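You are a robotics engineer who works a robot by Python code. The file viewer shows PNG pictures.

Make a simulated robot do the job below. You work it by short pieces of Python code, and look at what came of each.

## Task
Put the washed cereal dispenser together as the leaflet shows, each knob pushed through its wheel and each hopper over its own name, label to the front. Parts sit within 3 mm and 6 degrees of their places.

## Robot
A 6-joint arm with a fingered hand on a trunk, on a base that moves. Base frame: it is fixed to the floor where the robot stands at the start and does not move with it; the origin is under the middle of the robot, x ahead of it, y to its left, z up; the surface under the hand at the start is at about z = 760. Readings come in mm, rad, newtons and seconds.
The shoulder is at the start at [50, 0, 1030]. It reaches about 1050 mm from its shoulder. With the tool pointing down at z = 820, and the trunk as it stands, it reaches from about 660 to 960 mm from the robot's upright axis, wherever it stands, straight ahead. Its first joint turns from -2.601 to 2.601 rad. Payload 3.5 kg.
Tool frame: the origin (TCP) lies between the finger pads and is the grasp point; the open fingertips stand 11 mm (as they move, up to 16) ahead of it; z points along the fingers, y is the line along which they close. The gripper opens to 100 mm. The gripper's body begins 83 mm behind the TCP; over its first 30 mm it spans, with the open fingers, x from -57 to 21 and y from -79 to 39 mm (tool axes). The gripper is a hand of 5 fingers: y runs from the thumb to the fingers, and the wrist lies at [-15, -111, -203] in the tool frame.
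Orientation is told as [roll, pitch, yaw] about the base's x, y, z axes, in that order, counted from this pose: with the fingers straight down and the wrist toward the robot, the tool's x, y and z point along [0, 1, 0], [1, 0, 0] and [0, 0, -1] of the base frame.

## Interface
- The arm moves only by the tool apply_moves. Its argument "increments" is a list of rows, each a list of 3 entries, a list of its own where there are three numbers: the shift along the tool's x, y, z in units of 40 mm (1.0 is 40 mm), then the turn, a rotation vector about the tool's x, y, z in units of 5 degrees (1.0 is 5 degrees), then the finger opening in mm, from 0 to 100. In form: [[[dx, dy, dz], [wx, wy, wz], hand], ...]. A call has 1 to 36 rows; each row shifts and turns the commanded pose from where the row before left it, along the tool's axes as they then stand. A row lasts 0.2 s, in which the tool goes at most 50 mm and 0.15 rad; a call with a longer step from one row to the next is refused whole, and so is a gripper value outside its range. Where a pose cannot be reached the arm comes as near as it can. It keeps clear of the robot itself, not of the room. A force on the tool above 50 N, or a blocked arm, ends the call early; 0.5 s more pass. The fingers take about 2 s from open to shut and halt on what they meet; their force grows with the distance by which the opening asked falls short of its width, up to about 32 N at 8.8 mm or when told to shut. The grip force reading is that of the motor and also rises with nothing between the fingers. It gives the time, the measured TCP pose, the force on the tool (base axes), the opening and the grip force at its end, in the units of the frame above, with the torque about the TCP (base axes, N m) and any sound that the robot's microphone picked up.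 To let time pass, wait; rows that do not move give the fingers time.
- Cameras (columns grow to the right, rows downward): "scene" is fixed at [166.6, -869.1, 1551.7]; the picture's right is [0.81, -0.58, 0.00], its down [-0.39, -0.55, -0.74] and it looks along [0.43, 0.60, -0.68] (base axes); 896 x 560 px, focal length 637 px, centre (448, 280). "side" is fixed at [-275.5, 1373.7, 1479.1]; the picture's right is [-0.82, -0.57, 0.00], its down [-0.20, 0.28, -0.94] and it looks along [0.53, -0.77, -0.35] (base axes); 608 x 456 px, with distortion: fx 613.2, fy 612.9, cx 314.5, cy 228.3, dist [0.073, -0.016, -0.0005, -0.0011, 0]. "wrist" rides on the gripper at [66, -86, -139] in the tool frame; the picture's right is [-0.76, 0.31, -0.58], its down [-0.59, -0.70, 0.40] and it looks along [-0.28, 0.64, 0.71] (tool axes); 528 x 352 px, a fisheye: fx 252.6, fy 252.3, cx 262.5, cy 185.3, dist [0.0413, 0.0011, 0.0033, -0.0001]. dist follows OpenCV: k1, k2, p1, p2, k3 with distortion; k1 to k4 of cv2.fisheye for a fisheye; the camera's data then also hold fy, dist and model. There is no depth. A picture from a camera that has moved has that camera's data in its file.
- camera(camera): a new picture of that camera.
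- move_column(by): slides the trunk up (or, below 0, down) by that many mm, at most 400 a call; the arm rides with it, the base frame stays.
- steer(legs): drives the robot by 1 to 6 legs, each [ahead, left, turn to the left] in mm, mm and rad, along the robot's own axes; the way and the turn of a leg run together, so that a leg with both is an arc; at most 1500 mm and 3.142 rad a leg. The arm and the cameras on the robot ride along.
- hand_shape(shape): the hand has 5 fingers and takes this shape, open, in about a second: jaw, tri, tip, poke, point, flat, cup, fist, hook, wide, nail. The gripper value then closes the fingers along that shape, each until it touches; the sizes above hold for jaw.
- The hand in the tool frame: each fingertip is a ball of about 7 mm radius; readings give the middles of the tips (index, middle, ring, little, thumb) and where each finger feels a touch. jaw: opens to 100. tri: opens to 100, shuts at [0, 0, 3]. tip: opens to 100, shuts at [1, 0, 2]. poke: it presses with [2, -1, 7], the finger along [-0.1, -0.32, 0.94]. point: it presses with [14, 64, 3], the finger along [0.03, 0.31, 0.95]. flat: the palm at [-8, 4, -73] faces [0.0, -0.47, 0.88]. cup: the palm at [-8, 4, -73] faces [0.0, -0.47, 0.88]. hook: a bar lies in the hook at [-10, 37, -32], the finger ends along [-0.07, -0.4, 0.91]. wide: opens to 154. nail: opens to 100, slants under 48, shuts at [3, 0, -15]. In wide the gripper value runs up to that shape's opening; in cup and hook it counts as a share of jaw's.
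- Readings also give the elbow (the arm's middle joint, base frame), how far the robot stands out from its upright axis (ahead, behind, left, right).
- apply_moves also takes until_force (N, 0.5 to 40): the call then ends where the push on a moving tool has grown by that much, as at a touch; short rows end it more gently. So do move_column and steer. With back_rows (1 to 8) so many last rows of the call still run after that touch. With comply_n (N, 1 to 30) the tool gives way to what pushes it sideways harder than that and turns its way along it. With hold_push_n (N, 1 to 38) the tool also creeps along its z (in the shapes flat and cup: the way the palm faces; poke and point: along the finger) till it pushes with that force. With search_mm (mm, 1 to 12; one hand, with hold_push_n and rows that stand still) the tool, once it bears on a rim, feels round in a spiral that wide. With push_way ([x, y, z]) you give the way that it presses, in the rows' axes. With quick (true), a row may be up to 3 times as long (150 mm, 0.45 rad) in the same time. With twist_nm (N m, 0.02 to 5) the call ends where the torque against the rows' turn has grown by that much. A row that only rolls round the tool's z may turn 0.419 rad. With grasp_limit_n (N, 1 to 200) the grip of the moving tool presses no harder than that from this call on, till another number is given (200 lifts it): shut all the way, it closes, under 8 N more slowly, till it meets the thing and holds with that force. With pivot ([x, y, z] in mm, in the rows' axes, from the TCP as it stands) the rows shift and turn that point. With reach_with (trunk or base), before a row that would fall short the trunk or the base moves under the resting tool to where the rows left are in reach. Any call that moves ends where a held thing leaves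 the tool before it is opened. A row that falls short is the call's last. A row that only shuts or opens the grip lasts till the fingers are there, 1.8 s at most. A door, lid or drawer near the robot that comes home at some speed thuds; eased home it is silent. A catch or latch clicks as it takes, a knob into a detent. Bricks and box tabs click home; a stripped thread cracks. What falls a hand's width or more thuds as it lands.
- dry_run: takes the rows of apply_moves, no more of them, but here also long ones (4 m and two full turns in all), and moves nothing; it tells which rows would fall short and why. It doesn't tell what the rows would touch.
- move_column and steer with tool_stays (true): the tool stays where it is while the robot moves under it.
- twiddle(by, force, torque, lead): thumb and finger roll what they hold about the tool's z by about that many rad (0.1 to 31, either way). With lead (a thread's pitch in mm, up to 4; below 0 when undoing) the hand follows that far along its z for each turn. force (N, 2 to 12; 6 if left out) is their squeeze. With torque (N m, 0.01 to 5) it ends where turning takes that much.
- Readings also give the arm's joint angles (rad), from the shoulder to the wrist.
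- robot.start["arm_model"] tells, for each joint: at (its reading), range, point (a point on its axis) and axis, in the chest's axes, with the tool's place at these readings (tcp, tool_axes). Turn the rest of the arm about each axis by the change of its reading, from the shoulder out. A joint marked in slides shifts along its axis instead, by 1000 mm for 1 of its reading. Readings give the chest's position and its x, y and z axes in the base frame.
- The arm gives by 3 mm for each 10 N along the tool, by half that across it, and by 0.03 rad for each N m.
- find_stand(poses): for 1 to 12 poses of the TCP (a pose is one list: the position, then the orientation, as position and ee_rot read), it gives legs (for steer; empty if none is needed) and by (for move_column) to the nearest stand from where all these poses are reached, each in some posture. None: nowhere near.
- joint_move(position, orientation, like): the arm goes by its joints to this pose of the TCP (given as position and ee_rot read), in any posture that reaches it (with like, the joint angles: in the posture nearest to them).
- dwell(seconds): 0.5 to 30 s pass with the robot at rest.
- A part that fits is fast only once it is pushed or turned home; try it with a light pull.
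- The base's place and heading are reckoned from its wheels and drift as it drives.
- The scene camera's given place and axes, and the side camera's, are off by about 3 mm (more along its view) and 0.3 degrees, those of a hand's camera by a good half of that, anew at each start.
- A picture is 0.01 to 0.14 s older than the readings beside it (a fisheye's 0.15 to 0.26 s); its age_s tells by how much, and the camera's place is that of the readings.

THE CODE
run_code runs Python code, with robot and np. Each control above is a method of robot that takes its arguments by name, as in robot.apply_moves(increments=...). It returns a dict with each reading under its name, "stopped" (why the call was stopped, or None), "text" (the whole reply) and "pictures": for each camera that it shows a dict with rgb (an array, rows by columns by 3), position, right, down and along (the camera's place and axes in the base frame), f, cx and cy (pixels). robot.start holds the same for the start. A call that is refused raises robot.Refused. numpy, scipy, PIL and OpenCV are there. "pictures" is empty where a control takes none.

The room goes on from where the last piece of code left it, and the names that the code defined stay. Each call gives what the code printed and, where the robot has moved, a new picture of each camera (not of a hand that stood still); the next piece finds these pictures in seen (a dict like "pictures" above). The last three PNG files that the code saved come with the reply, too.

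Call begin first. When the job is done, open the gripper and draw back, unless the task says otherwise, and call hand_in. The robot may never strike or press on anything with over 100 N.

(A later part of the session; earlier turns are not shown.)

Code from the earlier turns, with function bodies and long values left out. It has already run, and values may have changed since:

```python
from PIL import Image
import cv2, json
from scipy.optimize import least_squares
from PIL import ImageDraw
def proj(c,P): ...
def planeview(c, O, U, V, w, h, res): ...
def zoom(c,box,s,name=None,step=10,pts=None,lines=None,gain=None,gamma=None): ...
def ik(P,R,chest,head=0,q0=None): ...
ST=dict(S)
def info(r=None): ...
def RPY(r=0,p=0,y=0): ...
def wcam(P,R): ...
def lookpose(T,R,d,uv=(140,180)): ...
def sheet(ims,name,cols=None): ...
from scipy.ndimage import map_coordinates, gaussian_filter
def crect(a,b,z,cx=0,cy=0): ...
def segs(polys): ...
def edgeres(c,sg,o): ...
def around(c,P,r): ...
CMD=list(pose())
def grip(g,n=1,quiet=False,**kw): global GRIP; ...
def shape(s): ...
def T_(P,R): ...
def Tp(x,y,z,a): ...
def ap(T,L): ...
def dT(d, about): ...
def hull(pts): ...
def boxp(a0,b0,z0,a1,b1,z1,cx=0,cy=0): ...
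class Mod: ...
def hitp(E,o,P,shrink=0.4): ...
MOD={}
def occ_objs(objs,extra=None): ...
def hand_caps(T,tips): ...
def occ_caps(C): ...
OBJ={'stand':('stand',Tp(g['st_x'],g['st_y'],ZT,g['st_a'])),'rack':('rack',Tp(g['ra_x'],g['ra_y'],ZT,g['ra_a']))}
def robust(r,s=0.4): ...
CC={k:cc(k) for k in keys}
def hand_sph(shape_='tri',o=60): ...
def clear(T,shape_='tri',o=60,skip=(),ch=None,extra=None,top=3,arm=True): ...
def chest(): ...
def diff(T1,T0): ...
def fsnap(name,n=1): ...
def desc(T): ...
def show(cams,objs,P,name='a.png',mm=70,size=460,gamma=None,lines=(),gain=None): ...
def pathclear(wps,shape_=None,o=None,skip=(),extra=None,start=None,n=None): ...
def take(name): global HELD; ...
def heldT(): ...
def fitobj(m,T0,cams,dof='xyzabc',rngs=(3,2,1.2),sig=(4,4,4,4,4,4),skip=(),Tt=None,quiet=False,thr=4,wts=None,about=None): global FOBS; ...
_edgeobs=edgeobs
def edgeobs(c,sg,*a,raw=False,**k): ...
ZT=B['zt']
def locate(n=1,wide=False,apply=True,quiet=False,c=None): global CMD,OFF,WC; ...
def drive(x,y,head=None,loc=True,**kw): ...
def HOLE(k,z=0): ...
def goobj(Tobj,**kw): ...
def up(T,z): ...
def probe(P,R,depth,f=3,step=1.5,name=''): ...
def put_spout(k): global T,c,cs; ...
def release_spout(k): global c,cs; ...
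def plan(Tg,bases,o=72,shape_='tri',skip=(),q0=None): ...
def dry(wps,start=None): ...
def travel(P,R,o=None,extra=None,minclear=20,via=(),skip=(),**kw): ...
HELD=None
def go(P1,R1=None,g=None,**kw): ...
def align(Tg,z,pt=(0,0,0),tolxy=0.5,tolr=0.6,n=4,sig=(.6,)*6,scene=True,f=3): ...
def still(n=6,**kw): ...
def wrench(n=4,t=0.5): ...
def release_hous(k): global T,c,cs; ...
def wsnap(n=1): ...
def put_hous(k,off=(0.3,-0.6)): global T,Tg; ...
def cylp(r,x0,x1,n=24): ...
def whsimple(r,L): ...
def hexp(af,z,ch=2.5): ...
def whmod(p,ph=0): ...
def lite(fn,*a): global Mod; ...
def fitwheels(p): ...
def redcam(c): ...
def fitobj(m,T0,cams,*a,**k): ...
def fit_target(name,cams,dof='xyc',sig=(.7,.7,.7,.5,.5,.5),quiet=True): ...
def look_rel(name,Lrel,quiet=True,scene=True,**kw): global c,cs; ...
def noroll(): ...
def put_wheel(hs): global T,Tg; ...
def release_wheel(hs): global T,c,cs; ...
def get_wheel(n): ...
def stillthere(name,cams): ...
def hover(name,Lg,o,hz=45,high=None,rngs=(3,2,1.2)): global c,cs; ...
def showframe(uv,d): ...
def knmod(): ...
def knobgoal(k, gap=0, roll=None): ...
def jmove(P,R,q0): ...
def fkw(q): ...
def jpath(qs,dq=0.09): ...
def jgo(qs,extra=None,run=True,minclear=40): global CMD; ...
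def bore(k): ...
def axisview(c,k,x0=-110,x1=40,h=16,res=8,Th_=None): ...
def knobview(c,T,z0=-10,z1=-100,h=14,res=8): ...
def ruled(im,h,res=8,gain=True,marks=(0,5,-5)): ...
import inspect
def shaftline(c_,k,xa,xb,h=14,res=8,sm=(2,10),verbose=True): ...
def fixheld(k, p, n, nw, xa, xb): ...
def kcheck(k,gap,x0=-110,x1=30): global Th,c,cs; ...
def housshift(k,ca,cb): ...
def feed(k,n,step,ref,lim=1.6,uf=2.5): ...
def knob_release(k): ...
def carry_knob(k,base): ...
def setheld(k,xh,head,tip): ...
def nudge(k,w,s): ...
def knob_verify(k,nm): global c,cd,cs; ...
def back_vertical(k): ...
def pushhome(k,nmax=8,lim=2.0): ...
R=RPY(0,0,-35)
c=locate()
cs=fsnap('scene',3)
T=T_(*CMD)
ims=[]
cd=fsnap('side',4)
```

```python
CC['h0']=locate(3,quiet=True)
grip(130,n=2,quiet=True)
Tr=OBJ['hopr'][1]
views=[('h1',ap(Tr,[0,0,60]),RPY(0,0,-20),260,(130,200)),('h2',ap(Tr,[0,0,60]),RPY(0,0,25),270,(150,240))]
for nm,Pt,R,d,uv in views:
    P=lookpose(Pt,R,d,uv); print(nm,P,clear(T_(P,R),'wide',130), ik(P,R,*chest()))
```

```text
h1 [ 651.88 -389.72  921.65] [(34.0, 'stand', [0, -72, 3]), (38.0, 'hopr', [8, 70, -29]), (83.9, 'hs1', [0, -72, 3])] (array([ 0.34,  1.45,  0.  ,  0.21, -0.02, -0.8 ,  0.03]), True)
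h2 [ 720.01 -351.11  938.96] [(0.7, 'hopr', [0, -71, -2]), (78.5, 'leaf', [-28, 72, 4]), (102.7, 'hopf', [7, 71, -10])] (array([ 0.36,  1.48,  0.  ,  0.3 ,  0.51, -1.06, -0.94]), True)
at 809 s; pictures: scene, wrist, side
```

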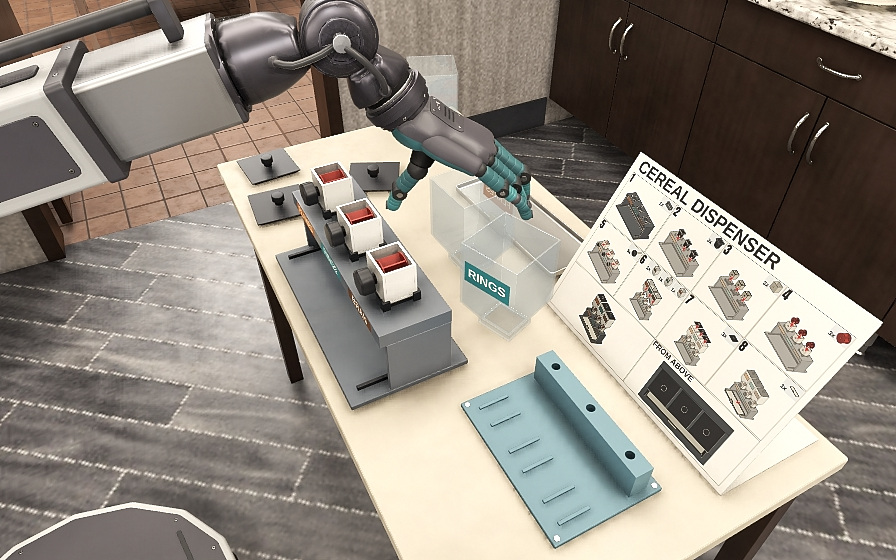

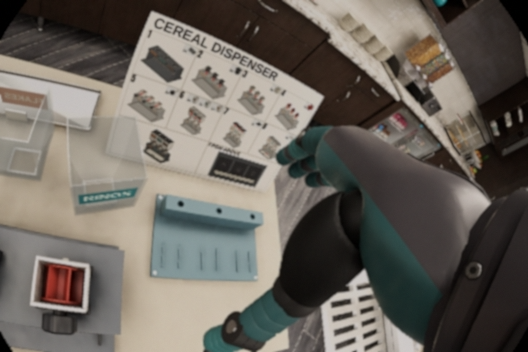

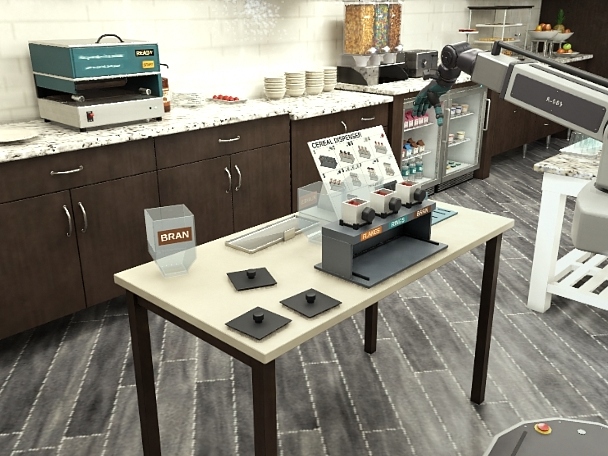

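```python
LH=T_([0,0,180.6-13.5],RPY())@T_([3,0,0],np.eye(3))   # tool in the hopper's frame
cands=[('h1',np.array([645,-405,965.]),RPY(0,0,-15)),('h3',np.array([640,-470,915.]),RPY(0,0,20)),('h2',(Tr@LH)[:3,3]+[0,0,55],(Tr@LH)[:3,:3])]
for nm,P,R in cands:
    print(nm,clear(T_(P,R),'wide',130),ik(P,R,*chest()),proj(wcam(P,R),ap(Tr,[[0,0,0],[0,0,180]])).round())
for nm,P,R in cands:
    via=[(np.r_[CMD[0][:2],max(CMD[0][2],1000)],CMD[1]),(np.r_[P[:2],1000],R)] if nm=='h2' else []
    travel(P,R,o=130,via=via,minclear=25); CC[nm]=locate(4)
sheet([zoom(CC[n_],(0,0,300,352),2.2,step=20,gain=True) for n_ in('h1','h3')],'a.png',2)
zoom(CC['h2'],(60,80,330,352),3.5,'b.png',step=20,gain=True)
```

```text
h1 [(53.2, 'hopr', [6, 72, 4]), (70.1, 'stand', [0, -72, 3]), (96.9, 'hs1', [0, -72, 3])] (array([ 0.38,  1.51,  0.  ,  0.2 ,  0.08, -0.87, -0.14]), True) [[115. 215.]
 [137. 141.]]
h3 [(65.0, 'hopr', [8, 70, -33]), (93.0, 'rack', [6, 72, 4]), (138.1, 'leaf', [-28, 72, 4])] (array([ 0.54,  1.45,  0.  ,  0.27,  0.56, -1.07, -1.05]), True) [[140. 142.]
 [190.  31.]]
h2 [(33.6, 'hopr', [-11, 72, 4]), (81.6, 'hopf', [6, 72, 4]), (90.0, 'hs1', [0, -72, 3])] (array([ 0.29,  1.54,  0.  ,  0.24,  0.35, -0.98, -0.6 ]), True) [[171. 272.]
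 [231. 248.]]
locate n 41 med 0.13 corr [ 1.19 -1.09 -1.21  0.19 -0.2  -0.04] sd [0.62 0.59 0.61]
locate n 29 med 0.16 corr [ 0.83  0.57 -0.36 -0.42 -0.12  0.04] sd [0.53 0.59 0.68]
locate n 85 med 0.16 corr [-1.23 -0.04  1.17  0.07  0.13  0.05] sd [0.47 0.5  0.6 ]
at 817 s; pictures: scene, wrist, side, a.png, b.png
```

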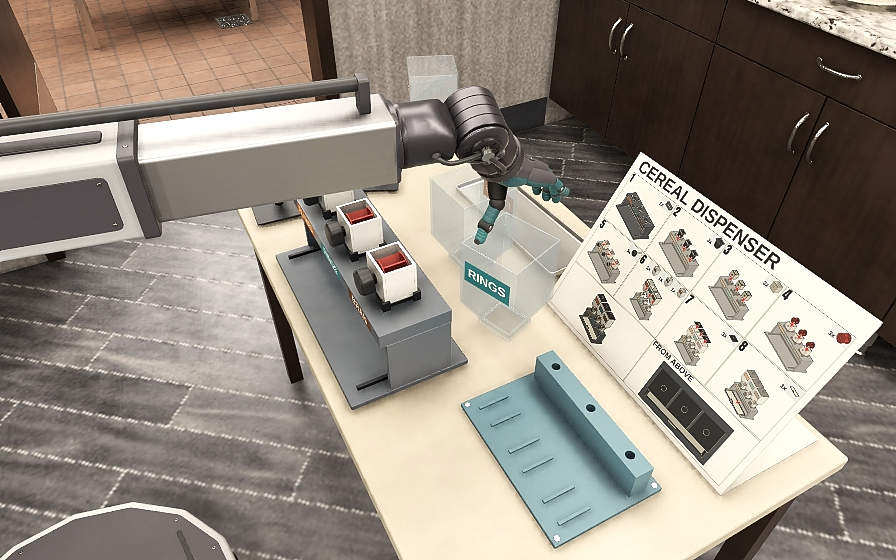

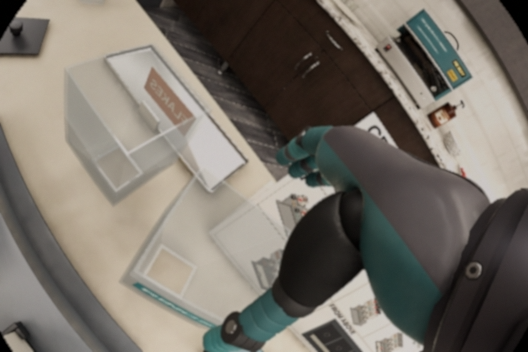

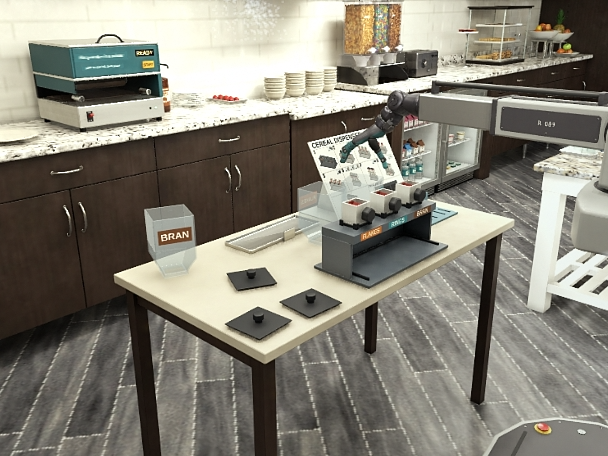

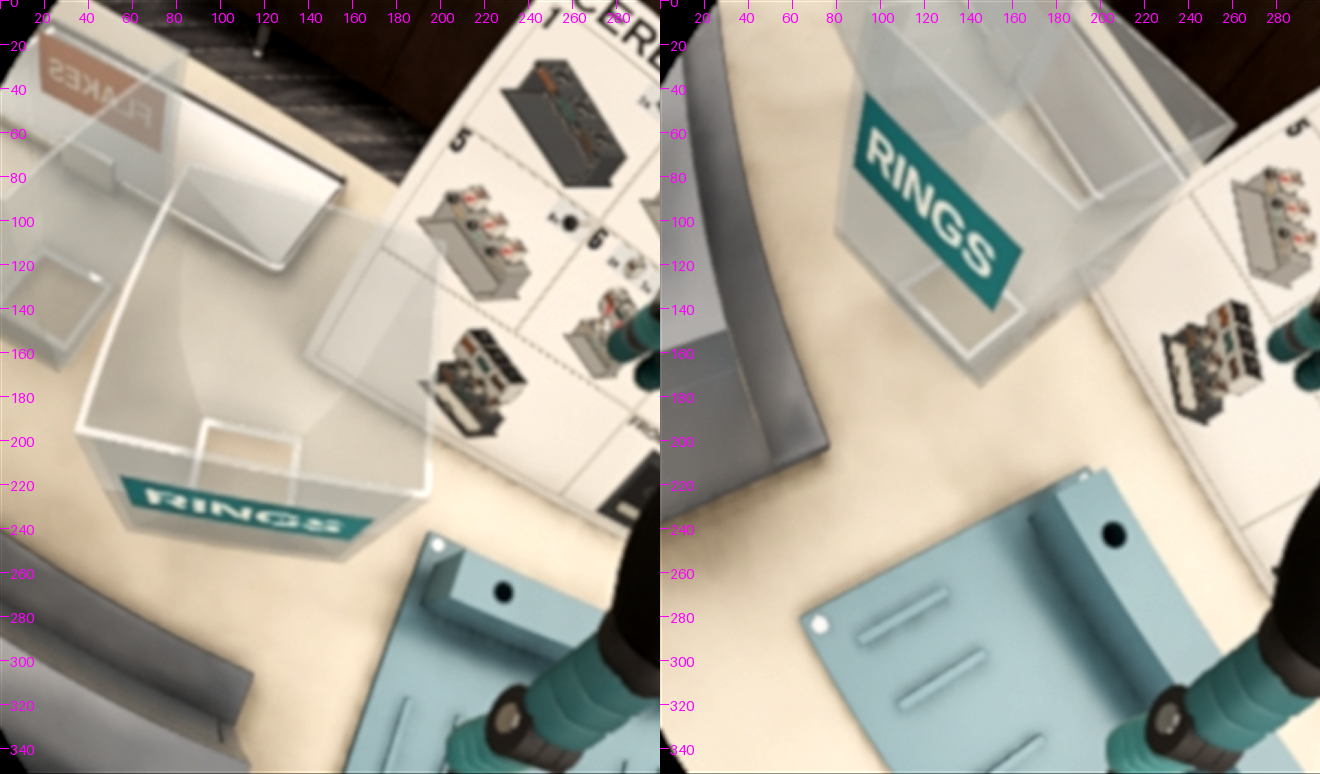

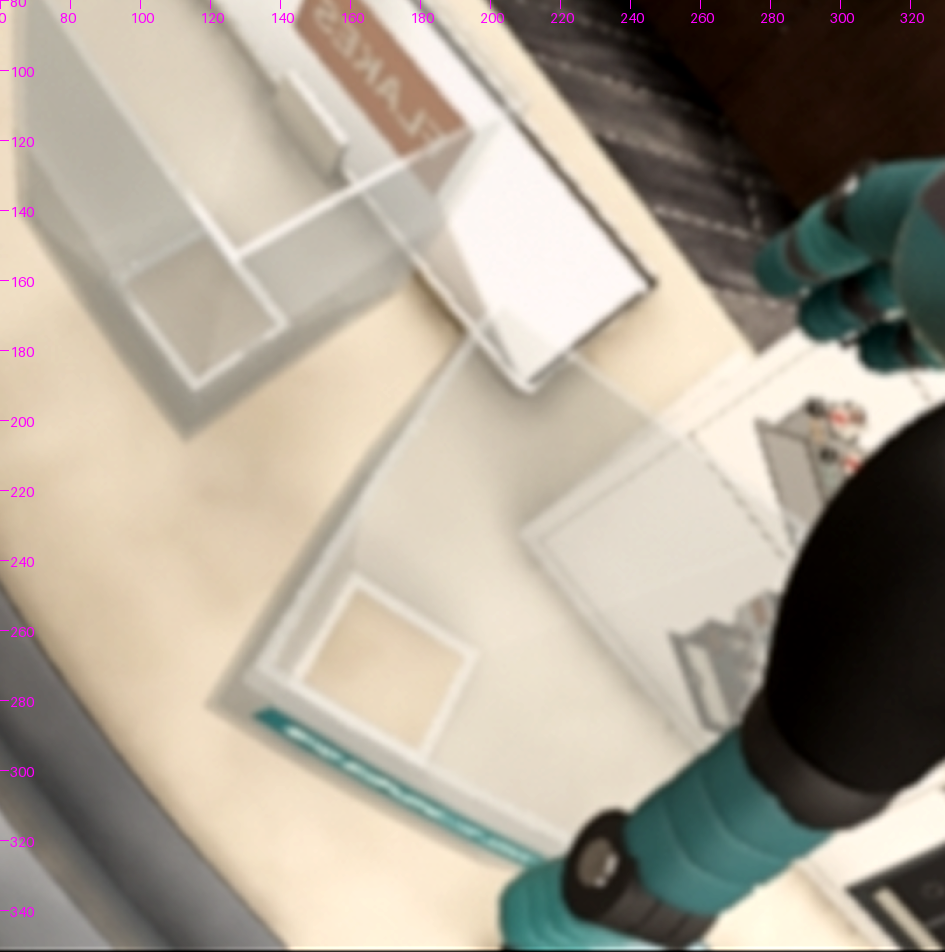

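```python
sck=CC['sc_k']
# corner signs (sx,sy) in the hopper's frame: label on -x
obs=[]
def add(cn,kind,sx,sy,uv): obs.append((cn,kind,sx,sy,np.array(uv,float)))
add('sc_k','rim',-1,1,(461.5,242)); add('sc_k','rim',1,1,(505.5,212)); add('sc_k','rim',1,-1,(559.5,239.5)); add('sc_k','rim',-1,-1,(516.7,274))
add('h1','rim',-1,1,(36.5,194.5)); add('h1','rim',-1,-1,(194.5,224)); add('h1','rim',1,1,(85.5,76.5))
add('h2','rim',-1,1,(133,272)); add('h3','rim',-1,-1,(192,95)); add('h3','rim',1,-1,(260,57))
add('sc_k','ring',-1,1,(482.5,316.5)); add('sc_k','ring',-1,-1,(509,333.5)); add('sc_k','ring',1,-1,(526.5,318))
add('h2','ring',1,1,(162,244.5)); add('h2','ring',1,-1,(195.5,266.5)); add('h2','ring',-1,-1,(181,297)); add('h2','ring',-1,1,(144,274.5))
add('h1','ring',1,1,(93.5,191.5)); add('h1','ring',1,-1,(135.5,199)); add('h3','ring',-1,-1,(139.5,162)); add('h3','ring',1,-1,(165,142)); add('h3','ring',-1,1,(110,130))
add('sc_k','sk0',-1,-1,(508.3,341)); add('sc_k','sk0',-1,1,(477.5,321)); add('sc_k','sk0',1,-1,(530.3,321)); add('h3','sk0',-1,-1,(146,175.5))
add('sc_k','body',-1,1,(459.7,301)); add('h1','body',-1,1,(58,240)); add('h1','body',-1,-1,(156,255)); add('h2','body',-1,1,(118.5,281)); add('h3','body',-1,1,(79,104.5))
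add('sc_k','lab1',-1,1,(464.5,260)); add('sc_k','lab1',-1,-1,(509.7,287)); add('sc_k','lab0',-1,-1,(508.3,305.5)); add('sc_k','lab0',-1,1,(464.2,279))
add('h1','lab1',-1,1,(54.5,216)); add('h1','lab1',-1,-1,(171,235.5)); add('h1','lab0',-1,1,(58.5,228)); add('h1','lab0',-1,-1,(163,245))
add('h3','lab1',-1,1,(93,41)); add('h3','lab1',-1,-1,(165,114)); add('h3','lab0',-1,-1,(151,141.5)); add('h3','lab0',-1,1,(87.5,75))
names=['x','y','yaw','W','H','ra','rb','rz','sa','sb','Wb','zb','lx','lw','l0','l1']; x0=np.array([691,-307.7,12.2,54.5,180.6,23,27,10,29,33,55.5,60,55.6,45,110,148.])
def hp(x,kind,sx,sy):
    p=dict(zip(names,x))
    return {'rim':[sx*p['W'],sy*p['W'],p['H']],'ring':[sx*p['ra'],sy*p['rb'],p['rz']],'sk0':[sx*p['sa'],sy*p['sb'],0],'body':[sx*p['Wb'],sy*p['Wb'],p['zb']],'lab0':[-p['lx'],sy*p['lw'],p['l0']],'lab1':[-p['lx'],sy*p['lw'],p['l1']]}[kind]
def res(x): 
    T=Tp(x[0],x[1],ZT,x[2]); return np.concatenate([proj(CC[cn],[ap(T,hp(x,k,sx,sy))])[0]-uv for cn,k,sx,sy,uv in obs])
s=least_squares(res,x0,loss='soft_l1',f_scale=0.7); sd=np.sqrt(np.diag(np.linalg.inv(s.jac.T@s.jac)))*0.7
print({n_:(round(v,1),round(e,1)) for n_,v,e in zip(names,s.x,sd)}); 
for o,r_ in zip(obs,res(s.x).reshape(-1,2)): 
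    if np.abs(r_).max()>1: print(o[:4],r_.round(1))
HX=s.x
```

```text
{'x': (np.float64(691.2), np.float64(0.4)), 'y': (np.float64(-307.1), np.float64(0.2)), 'yaw': (np.float64(12.2), np.float64(0.2)), 'W': (np.float64(53.8), np.float64(0.2)), 'H': (np.float64(179.9), np.float64(0.6)), 'ra': (np.float64(24.5), np.float64(0.4)), 'rb': (np.float64(29.0), np.float64(0.4)), 'rz': (np.float64(13.0), np.float64(1.0)), 'sa': (np.float64(29.4), np.float64(1.3)), 'sb': (np.float64(35.5), np.float64(1.1)), 'Wb': (np.float64(54.8), np.float64(0.4)), 'zb': (np.float64(56.6), np.float64(1.9)), 'lx': (np.float64(56.7), np.float64(0.5)), 'lw': (np.float64(45.0), np.float64(0.3)), 'l0': (np.float64(113.3), np.float64(0.8)), 'l1': (np.float64(151.5), np.float64(0.7))}
('h1', 'rim', 1, 1) [-0.1 -2.7]
('h2', 'rim', -1, 1) [ 2.5 -1.5]
('h2', 'ring', 1, 1) [-0.2  1. ]
('h3', 'ring', -1, -1) [1.1 0.5]
('sc_k', 'sk0', -1, -1) [1.  0.6]
('sc_k', 'sk0', 1, -1) [0.1 1.8]
('h3', 'sk0', -1, -1) [-6.6 -2.4]
('h3', 'body', -1, 1) [0.4 2.1]
('h1', 'lab0', -1, 1) [1.2 1.4]
('h1', 'lab0', -1, -1) [-3.5  0.2]
('h3', 'lab0', -1, -1) [1.1 0.3]
at 817 s; pictures: none, as the robot has not moved
```

```python
HR=segs([crect(107.6,107.6,180),crect(49,57.6,13)])
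HLAB=segs([np.array([[-56,45,113.3],[-56,-45,113.3],[-56,-45,151.5],[-56,45,151.5],[-56,45,113.3]])])
HLABH=hull(np.array([[x,y,z] for x in(-56,-55.5) for y in(-45,45) for z in(113.3,151.5)]))
vert=[np.array([[sx*29.5,sy*33.5,0],[sx*29.5,sy*33.5,13],[sx*25,sy*29,13],[sx*55,sy*55,58],[sx*55,sy*55,180]]) for sx in(1,-1) for sy in(1,-1)]
HLINES=[crect(110,110,180),crect(110,110,58),crect(59,67,0),crect(59,67,13),crect(44,52,13)]+vert+[HLAB[:,0].tolist()+[HLAB[0,0].tolist()]]
MOD['hop0']=MOD['hop']
MOD['hop']=Mod([np.array(l,float) for l in HLINES],[boxp(59,67,0,59,67,13),boxp(50,58,13,110,110,58),boxp(110,110,58,110,110,180)])
def ridgeobs(c,sg,rng,occ,step=3,thr=4,wmm=3.):
    L=c['fl'].mean(2); out=[]
    for k,(a,b) in enumerate(sg):
        n=int(np.linalg.norm(np.diff(proj(c,[a,b]),axis=0))/step)
        if n<2 or n>400: continue
        t=np.linspace(0.1,0.9,n); P=a+(b-a)*t[:,None]; uv=proj(c,P); tg=proj(c,P+(b-a)*0.01)-uv; tg/=np.linalg.norm(tg,axis=1)[:,None]; nn=np.c_[-tg[:,1],tg[:,0]]
        ok=~occ(c['position'],P)&(uv>6).all(1)&(uv<np.array(L.shape[::-1])-7).all(1)
        for i in np.where(ok)[0]:
            w=max(1.6,wmm*c['f']/np.linalg.norm(P[i]-c['position'])*0.8+0.6); s=np.arange(-rng,rng+.01,0.25)
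            def pr(s): return np.mean([map_coordinates(L,(uv[i]+s[:,None]*nn[i]+j*tg[i])[:,::-1].T,order=1) for j in(-1.5,-.5,.5,1.5)],0)
            p0=(pr(s-.4)+pr(s+.4))/2; pa,pb=pr(s-w),pr(s+w); r=np.minimum(p0-pa,p0-pb)*0.7+0.3*(p0-(pa+pb)/2); j=np.argmax(r)
            if r[j]>thr and 0<j<len(s)-1: out.append([k,t[i],*(uv[i]+s[j]*nn[i]),*nn[i],min(1,r[j]/12),0])
    return np.array(out) if out else np.zeros((0,8))
def fithop(T0,cams,dof='xyc',rngs=(4,2.5,1.5),sig=(4,4,4,3,3,3),about=(0,0,90),hand=True,quiet=False):
    global FOBS
    idx=['xyzabc'.index(k) for k in dof]; d=np.zeros(6); sig=np.array(sig,float); ce=ap(T0,about)
    hc=occ_caps(hand_caps(T_(*CMD),ST['fingertips'])) if hand else None
    others=[v for k,v in OBJ.items() if v[0] not in('hop','table')]
    for rng in rngs:
        T=dT(d,ce)@T0; oc=occ_objs(others,hc); Ti=np.linalg.inv(T)
        oc2=lambda o,P: oc(o,P)|hitp(HLABH,ap(Ti,o),ap(Ti,P))
        obs=[]
        for c_ in cams:
            w=.6 if c_['cam']=='side' else 1
            obs.append((c_,HR,ridgeobs(c_,ap(T,HR),rng,oc2),w))
            v=ap(Ti,c_['position'])-[-56,0,132]
            if abs(v[0])/np.linalg.norm(v)>0.2: obs.append((c_,HLAB,edgeobs(c_,ap(T,HLAB),rng,2,occ=oc,thr=8,trim=1.5),w))
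        def f(x):
            dd=np.zeros(6); dd[idx]=x; Tn=dT(dd,ce)@T0
            return np.concatenate([w*robust(edgeres(c_,ap(Tn,sg),o),max(.4,rng/5)) for c_,sg,o,w in obs]+[x/sig[idx]])
        s=least_squares(f,d[idx]); d[idx]=s.x
    T=dT(d,ce)@T0; FOBS=[(c_,ap(T,sg),o) for c_,sg,o,w in obs]
    if not quiet: print('hop d',d.round(2),'sd',np.sqrt(np.diag(np.linalg.inv(s.jac.T@s.jac))).round(2),[(c_['cam'],len(o),round(float(np.median(np.abs(edgeres(c_,sg,o)))),2) if len(o) else 0) for c_,sg,o in FOBS])
    return T
def hoplines(T,simple=True): return [ap(T,l) for l in ([crect(107.6,107.6,180),crect(49,57.6,13),np.array(HLINES[-1]),crect(59,67,0)] if simple else MOD['hop'].lines)]
T=fithop(Tp(691.2,-307.1,ZT,12.2),[CC[n_] for n_ in('sc_k','h0','h1','h2','h3')],'xyzabc',hand=False); print(desc(T))
T=fithop(Tp(691.2,-307.1,ZT,12.2),[CC[n_] for n_ in('sc_k','h0','h1','h2','h3')],'xyc',hand=False); print(desc(T)); OBJ['hopr']=('hop',T)
T=fithop(OBJ['hopf'][1],[CC[n_] for n_ in('sc_k','h0','h1','h2')],'xyc',hand=False); print(desc(T)); OBJ['hopf']=('hop',T)
T=fithop(OBJ['hopb'][1],[CC[n_] for n_ in('sc_k','sd_k','br1')],'xyc',hand=False,rngs=(6,4,2.5,1.5)); print(desc(T)); OBJ['hopb']=('hop',T)
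show([CC[n_] for n_ in('sc_k','h3','h2')],[],ap(OBJ['hopr'][1],[0,0,70]),'a.png',mm=110,size=600,lines=hoplines(OBJ['hopr'][1],False)+hoplines(OBJ['hopf'][1]),gain=True)
show([CC[n_] for n_ in('sc_k','sd_k','br1')],[],ap(T,[0,0,90]),'b.png',mm=120,size=600,lines=hoplines(T,False),gain=True)
```

```text
Traceback (most recent call last):
  File "code142", line 43, in <module>
    T=fithop(Tp(691.2,-307.1,ZT,12.2),[CC[n_] for n_ in('sc_k','h0','h1','h2','h3')],'xyzabc',hand=False); print(desc(T))
  File "code142", line 32, in fithop
    obs.append((c_,HR,ridgeobs(c_,ap(T,HR),rng,oc2),w))
                      ~~~~~~~~^^^^^^^^^^^^^^^^^^^^^
  File "code142", line 9, in ridgeobs
    L=c['fl'].mean(2); out=[]
      ~^^^^^^
KeyError: 'fl'
at 817 s; pictures: none, as the robot has not moved
```

```python
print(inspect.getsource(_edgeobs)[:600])
_ridge=ridgeobs
def ridgeobs(c,*a,**k):
    if 'fl' not in c: _edgeobs(c,HLAB+1e4,1,2)
    return _ridge(c,*a,**k)
T=fithop(Tp(691.2,-307.1,ZT,12.2),[CC[n_] for n_ in('sc_k','h0','h1','h2','h3')],'xyzabc',hand=False); print(desc(T))
T=fithop(Tp(691.2,-307.1,ZT,12.2),[CC[n_] for n_ in('sc_k','h0','h1','h2','h3')],'xyc',hand=False); print(desc(T)); OBJ['hopr']=('hop',T)
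T=fithop(OBJ['hopf'][1],[CC[n_] for n_ in('sc_k','h0','h1','h2')],'xyc',hand=False); print(desc(T)); OBJ['hopf']=('hop',T)
T=fithop(OBJ['hopb'][1],[CC[n_] for n_ in('sc_k','sd_k','br1')],'xyc',hand=False,rngs=(6,4,2.5,1.5)); print(desc(T)); OBJ['hopb']=('hop',T)
show([CC[n_] for n_ in('sc_k','h3','h2')],[],ap(OBJ['hopr'][1],[0,0,70]),'a.png',mm=110,size=600,lines=hoplines(OBJ['hopr'][1],False)+hoplines(OBJ['hopf'][1]),gain=True)
show([CC[n_] for n_ in('sc_k','sd_k','br1')],[],ap(T,[0,0,90]),'b.png',mm=120,size=600,lines=hoplines(T,False),gain=True)
```

```text
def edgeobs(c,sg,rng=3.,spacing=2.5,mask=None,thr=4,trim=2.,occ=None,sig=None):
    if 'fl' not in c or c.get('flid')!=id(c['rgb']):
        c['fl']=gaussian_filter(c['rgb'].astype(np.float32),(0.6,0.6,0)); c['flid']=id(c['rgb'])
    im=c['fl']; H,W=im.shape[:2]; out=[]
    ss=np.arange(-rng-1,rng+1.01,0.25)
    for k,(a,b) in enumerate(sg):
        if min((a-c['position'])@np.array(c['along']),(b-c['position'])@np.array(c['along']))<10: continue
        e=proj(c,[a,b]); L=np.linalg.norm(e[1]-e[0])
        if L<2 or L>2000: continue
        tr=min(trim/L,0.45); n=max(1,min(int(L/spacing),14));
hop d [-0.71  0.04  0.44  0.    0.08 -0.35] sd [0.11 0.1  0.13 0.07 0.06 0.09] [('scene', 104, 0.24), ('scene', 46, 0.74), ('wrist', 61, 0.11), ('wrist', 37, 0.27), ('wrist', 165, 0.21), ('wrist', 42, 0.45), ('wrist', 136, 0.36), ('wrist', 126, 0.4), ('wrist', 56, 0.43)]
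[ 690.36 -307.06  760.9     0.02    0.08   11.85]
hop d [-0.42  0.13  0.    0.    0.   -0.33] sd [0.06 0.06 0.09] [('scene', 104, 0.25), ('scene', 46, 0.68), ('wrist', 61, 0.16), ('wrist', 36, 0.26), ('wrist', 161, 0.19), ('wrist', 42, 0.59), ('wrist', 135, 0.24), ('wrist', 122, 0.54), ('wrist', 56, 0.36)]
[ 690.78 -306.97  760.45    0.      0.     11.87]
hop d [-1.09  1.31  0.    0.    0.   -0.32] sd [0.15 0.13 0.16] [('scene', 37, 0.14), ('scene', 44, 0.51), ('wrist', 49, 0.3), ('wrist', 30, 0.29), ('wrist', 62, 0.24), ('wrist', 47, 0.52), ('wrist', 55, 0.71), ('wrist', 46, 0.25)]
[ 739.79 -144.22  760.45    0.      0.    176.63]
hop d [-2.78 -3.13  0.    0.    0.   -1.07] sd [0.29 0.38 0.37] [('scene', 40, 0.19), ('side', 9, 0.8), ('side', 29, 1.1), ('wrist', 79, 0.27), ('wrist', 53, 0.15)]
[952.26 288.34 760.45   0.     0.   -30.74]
at 817 s; pictures: a.png, b.png
```

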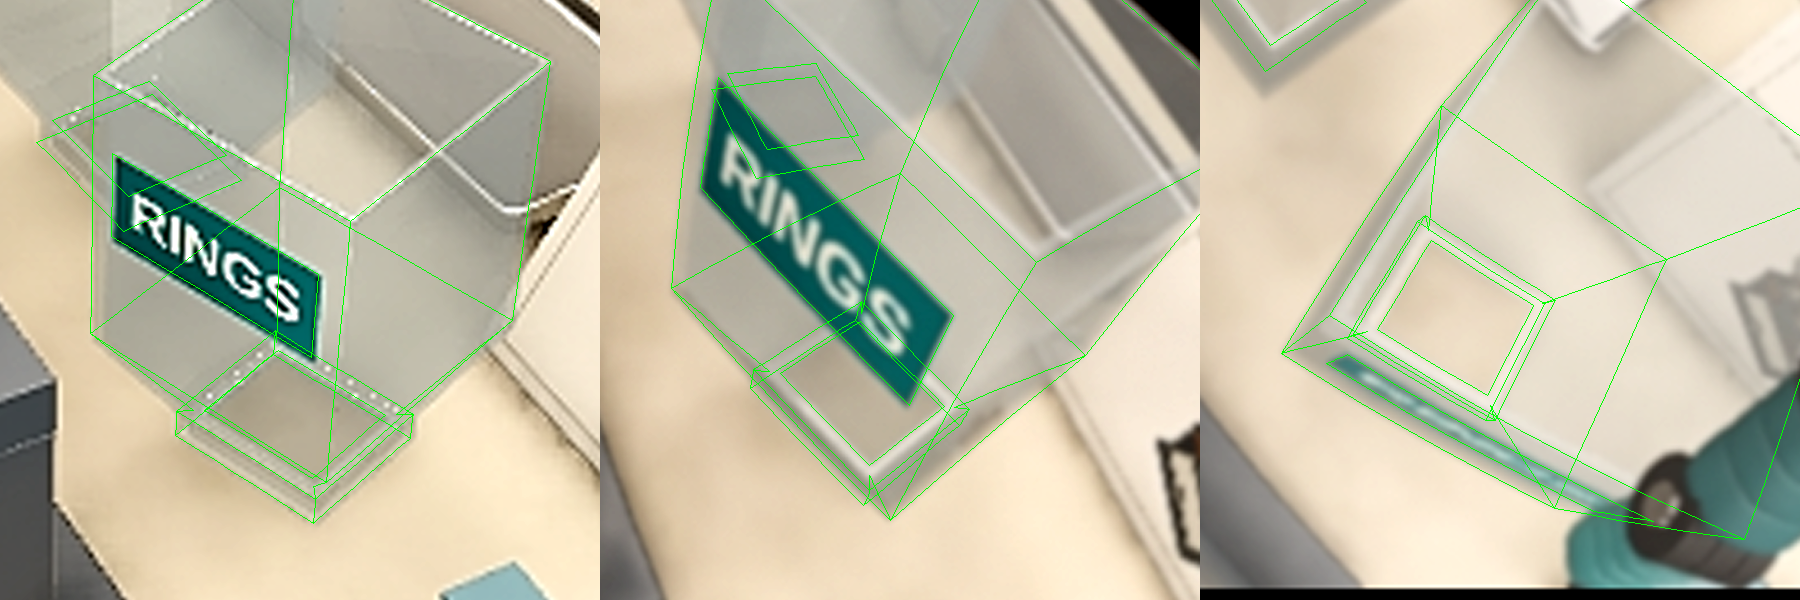

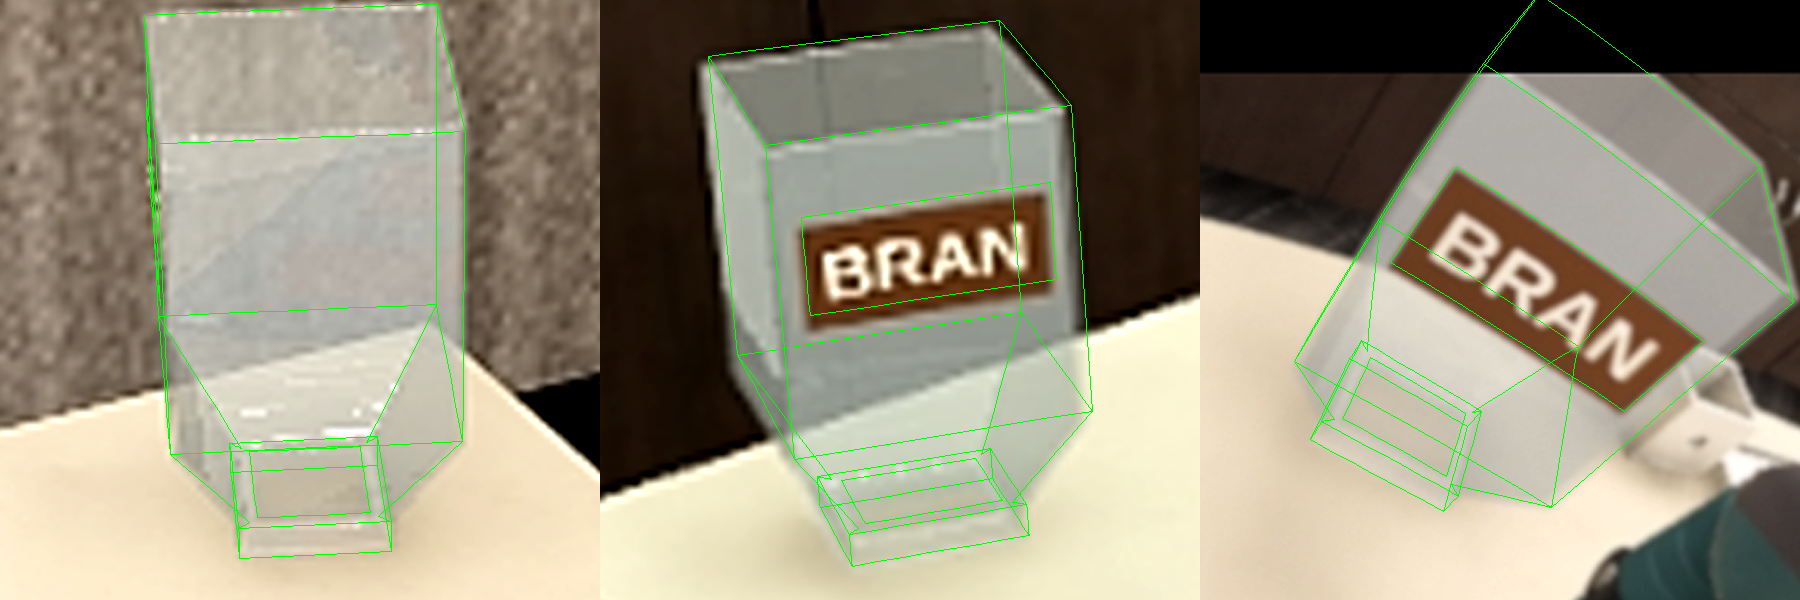

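```python
LH=T_([0,0,166.5],RPY())@T_([3,1.5,0],np.eye(3))
def hop_descend(name,Lg):
    global c,cs
    for hz,stp in((32,10),(0,5)):
        Tg=OBJ[name][1]@Lg; Pg,R=Tg[:3,3],Tg[:3,:3]
        w=pathclear([(Pg+[0,0,hz],R)],skip=[name]); print('clear',w); assert w[0]>8
        r=go(Pg+[0,0,hz],R,step=stp,until_force=2.5,quiet=True)
        if r['stopped']: print('STOP'); return False
        c=locate(); cs=fsnap('scene',2); T=fithop(OBJ[name][1],[c,cs],'xyc'); OBJ[name]=('hop',T)
        print('tool err',diff(T_(*CMD),T@Lg))
        if np.abs(diff(T,Tg@np.linalg.inv(Lg))[:2]).max()>3: print('MOVED?'); return False
    return True
ok=hop_descend('hopr',LH); print(ok, ST.get('touch'))
show([c,cs],[],ap(OBJ['hopr'][1],[0,0,130]),'a.png',mm=110,size=650,lines=hoplines(OBJ['hopr'][1]),gain=True)
```

```text
clear (76.1, 'hopf', [6, 73, 4], array([ 692., -304.,  959.]))
locate n 65 med 0.18 corr [ 0.11 -0.89 -0.35  0.05  0.07 -0.1 ] sd [0.5  1.09 0.61]
hop d [0.07 0.38 0.   0.   0.   0.44] sd [0.11 0.11 0.17] [('wrist', 135, 0.16), ('scene', 80, 0.25), ('scene', 46, 0.51)]
tool err [ 0.06 -1.28 31.65  0.05  0.07 -0.54]
clear (60.2, 'stand', [0, -72, 3], array([ 692., -303.,  927.]))
locate n 40 med 0.21 corr [ 0.06  0.96  1.56  0.16  0.   -0.  ] sd [0.49 1.13 0.61]
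hop d [-0.29 -0.11  0.    0.    0.    0.12] sd [0.15 0.11 0.22] [('wrist', 103, 0.14), ('scene', 64, 0.51), ('scene', 40, 0.54)]
tool err [ 0.36  1.07  1.56  0.16  0.   -0.12]
True None
at 822 s; pictures: scene, wrist, side, a.png
```

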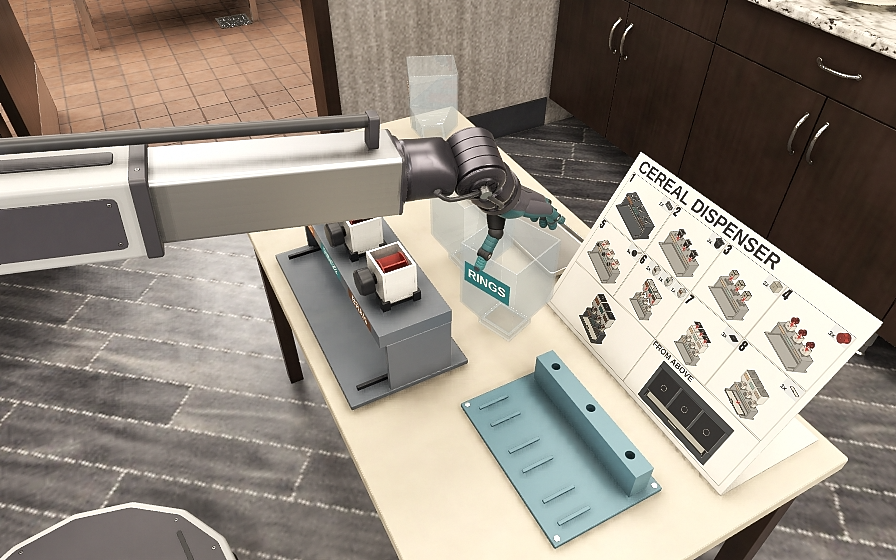

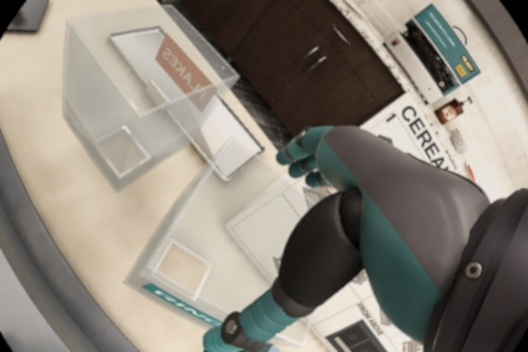

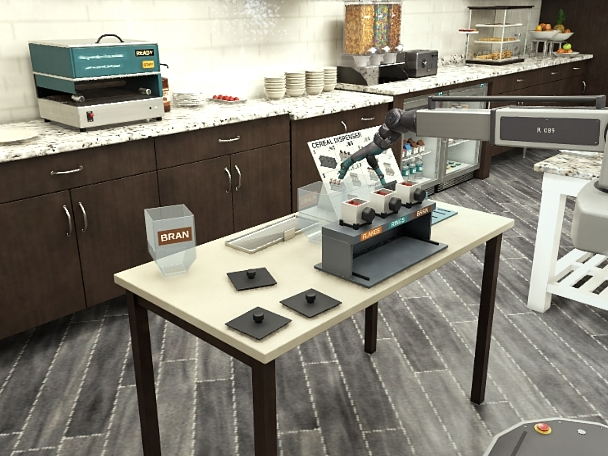

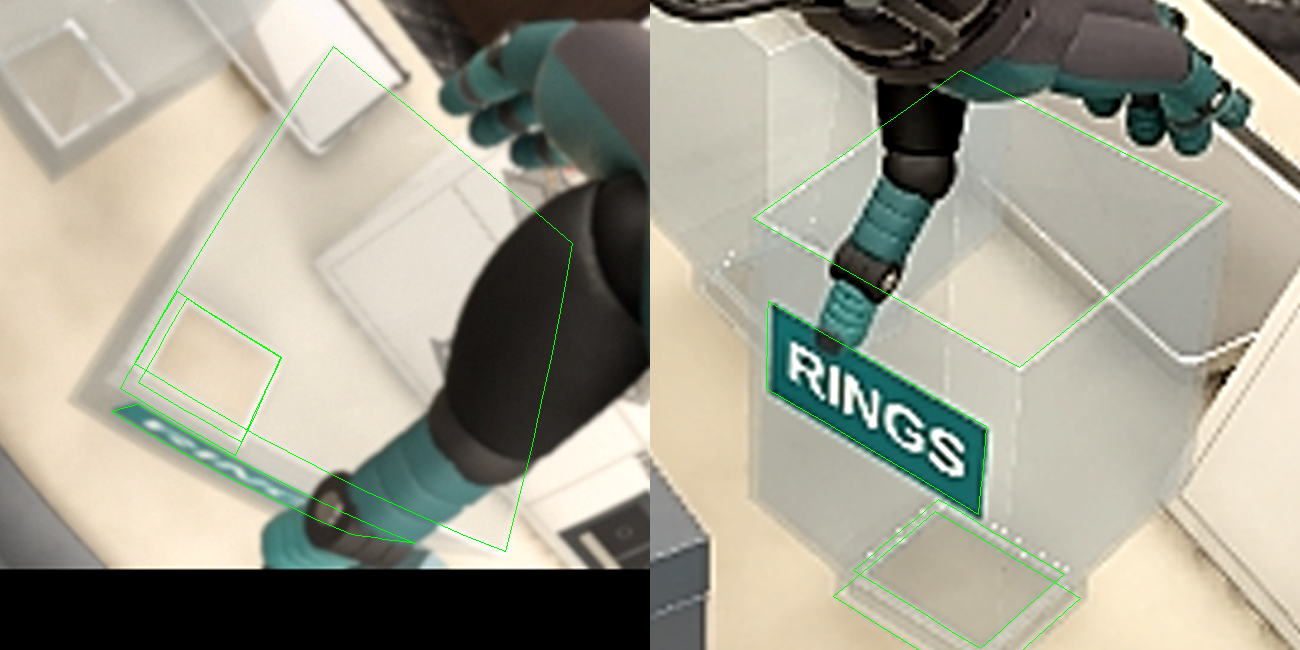

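```python
def hop_grip(name,Lg):
    global c,cs
    Tg=OBJ[name][1]@Lg; go(Tg[:3,3],Tg[:3,:3],step=3,quiet=True)
    grip(117,n=1); r=grip(98,n=2,grasp_limit_n=15); take(name)
    assert 'touch' in r
    r=go(CMD[0]+[0,0,15],step=4); print(wrench())
    c=locate(); cs=fsnap('scene',2); T=fithop(heldT(),[c,cs],'xyzabc',about=(0,0,166)); HELD[2]=np.linalg.inv(T_(*CMD))@T
    print(desc(T)); print(HELD[2].round(3))
    show([c,cs],[],ap(T,[0,0,110]),'a.png',mm=120,size=650,lines=hoplines(T),gain=True)
hop_grip('hopr',LH)
```

```text
stop None | p [687.3, -308.1, 927.1] rpy [ 0.1  0.1 12.8] | F [0.2, -1.0, -0.8] T [-0.03, 0.0, 0.02] | open 116.9 gf 0.0 | q [0.293, 1.463, 0.0, 0.243, 0.375, -0.915, -0.649] | t 824.1
    touch: [[7.5, 54.6, -12.1], -, -, -, [-1.3, -55.8, -4.6]]
   tips [[5.2, 62.9, -4.5], [-10.8, 65.0, -1.2], [-27.2, 64.2, -3.2], [-43.2, 59.1, -25.0], [-0.3, -63.5, 0.1]]
stop None | p [686.9, -309.0, 929.6] rpy [ 0.1  0.1 12.8] | F [-1.6, -1.4, 4.2] T [0.0, 0.08, 0.05] | open 105.6 gf 10.5 | q [0.293, 1.464, 0.0, 0.243, 0.375, -0.918, -0.649] | t 825.6
    touch: [[7.3, 51.5, -9.6], [-10.4, 51.7, -9.9], [-28.2, 50.8, -10.3], -, [-0.4, -57.7, -2.5]]
   tips [[5.1, 60.1, -2.0], [-11.9, 58.1, 2.7], [-26.9, 60.1, -0.7], [-43.0, 51.0, -19.2], [-0.3, -63.5, 0.1]]
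stop None | p [687.9, -308.0, 942.1] rpy [ 0.1  0.1 12.8] | F [-0.6, -0.4, -2.5] T [0.0, -0.01, 0.0] | open 106.1 gf 15.4 | q [0.291, 1.482, 0.0, 0.241, 0.37, -0.932, -0.639] | t 826.7
    touch: [[6.6, 53.5, -11.1], [-11.4, 52.3, 0.4], [-27.2, 52.7, -11.6], -, [0.3, -57.3, -3.6]]
    err [-0.13  0.27  0.15  0.1   0.08  0.39]
(array([ 0.47, -0.45, -2.38]), array([ 0.01,  0.  , -0.01]))
locate n 45 med 0.19 corr [ 0.52  0.78 -0.31  0.14  0.05  0.35] sd [0.51 1.12 0.62]
hop d [ 0.17  0.26 -4.48 -0.45 -0.32 -0.81] sd [0.22 0.11 0.36 0.09 0.13 0.21] [('wrist', 96, 0.2), ('scene', 60, 0.34), ('scene', 44, 0.43)]
[ 692.07 -306.58  770.66   -0.37   -0.2    11.97]
[[ -0.01   1.     0.01  -4.28]
 [  1.     0.01  -0.    -0.66]
 [ -0.     0.01  -1.   170.97]
 [  0.     0.     0.     1.  ]]
at 829 s; pictures: scene, wrist, side, a.png
```

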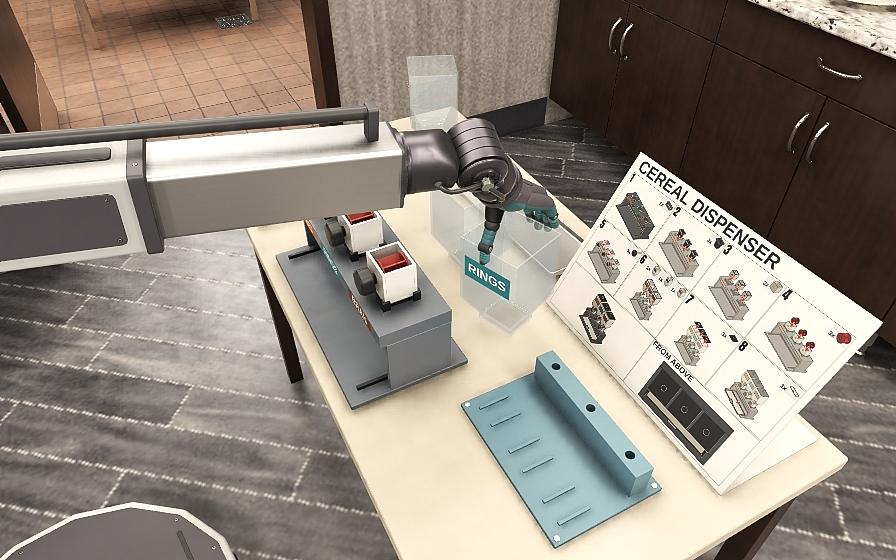

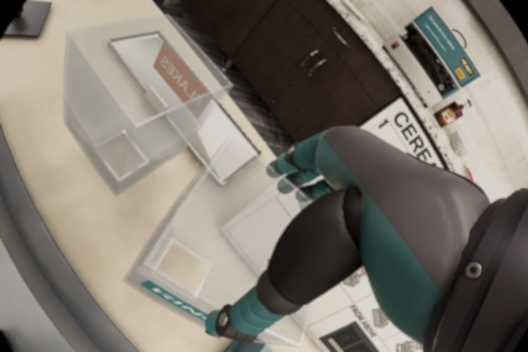

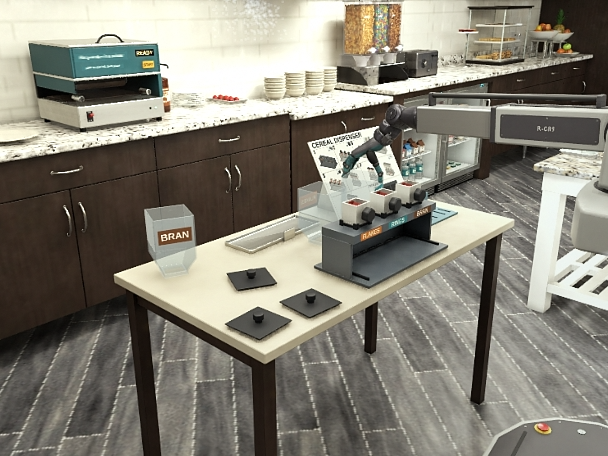

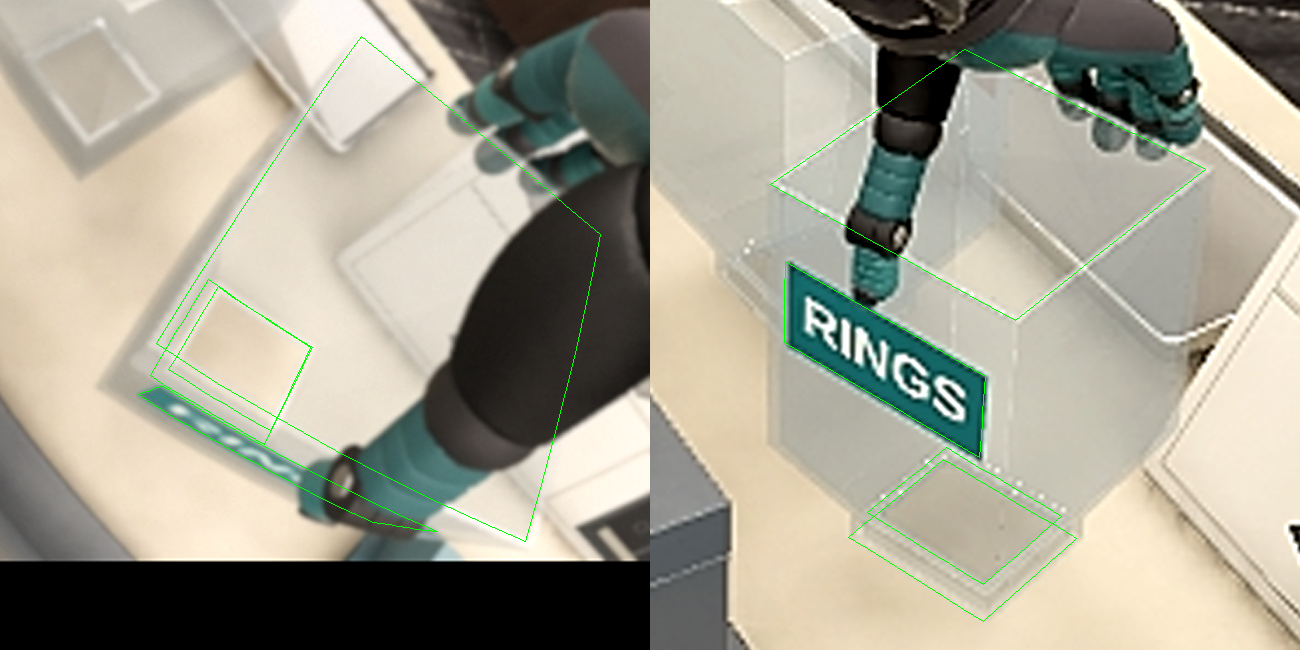

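```python
c0=wsnap(3); s0=fsnap('scene',3)
r=still(20); info(r); print(r['fingertips'])
c1=wsnap(3); s1=fsnap('scene',3)
def tshift(a,b,uv,r=12,m=5):
    u,v=int(round(uv[0])),int(round(uv[1])); A=a['rgb'][v-r:v+r+1,u-r:u+r+1].astype(np.float32).mean(2); B=b['rgb'][v-r-m:v+r+m+1,u-r-m:u+r+m+1].astype(np.float32).mean(2)
    A=cv2.resize(A,None,fx=8,fy=8,interpolation=cv2.INTER_CUBIC); B=cv2.resize(B,None,fx=8,fy=8,interpolation=cv2.INTER_CUBIC)
    M=cv2.matchTemplate(B,A,cv2.TM_CCOEFF_NORMED); j=np.unravel_index(np.argmax(M),M.shape); return np.array(j[::-1])/8-m
print(tshift(c0,c1,(165,297)),tshift(s0,s1,(487,277)))
zoom(c1,(110,120,340,352),4,'a.png',step=20,gain=True)
```

```text
stop None | p [687.6, -307.7, 943.5] rpy [ 0.1  0.1 12.8] | F [0.3, -1.2, -3.2] T [0.04, -0.01, 0.02] | open 104.1 gf 15.2 | q [0.291, 1.484, 0.0, 0.241, 0.37, -0.934, -0.639] | t 833.8
    touch: [[7.3, 52.4, -10.6], [-11.0, 52.4, 0.5], [-27.1, 52.2, -10.6], -, [0.1, -58.0, -5.4]]
[[6.1, 59.2, -2.2], [-11.0, 57.1, 3.2], [-27.3, 59.2, -0.9], [-43.0, 51.0, -19.2], [-0.1, -63.1, 1.2]]
[-0.25  0.  ] [-0.12 -0.38]
at 834 s; pictures: scene, wrist, side, a.png
```

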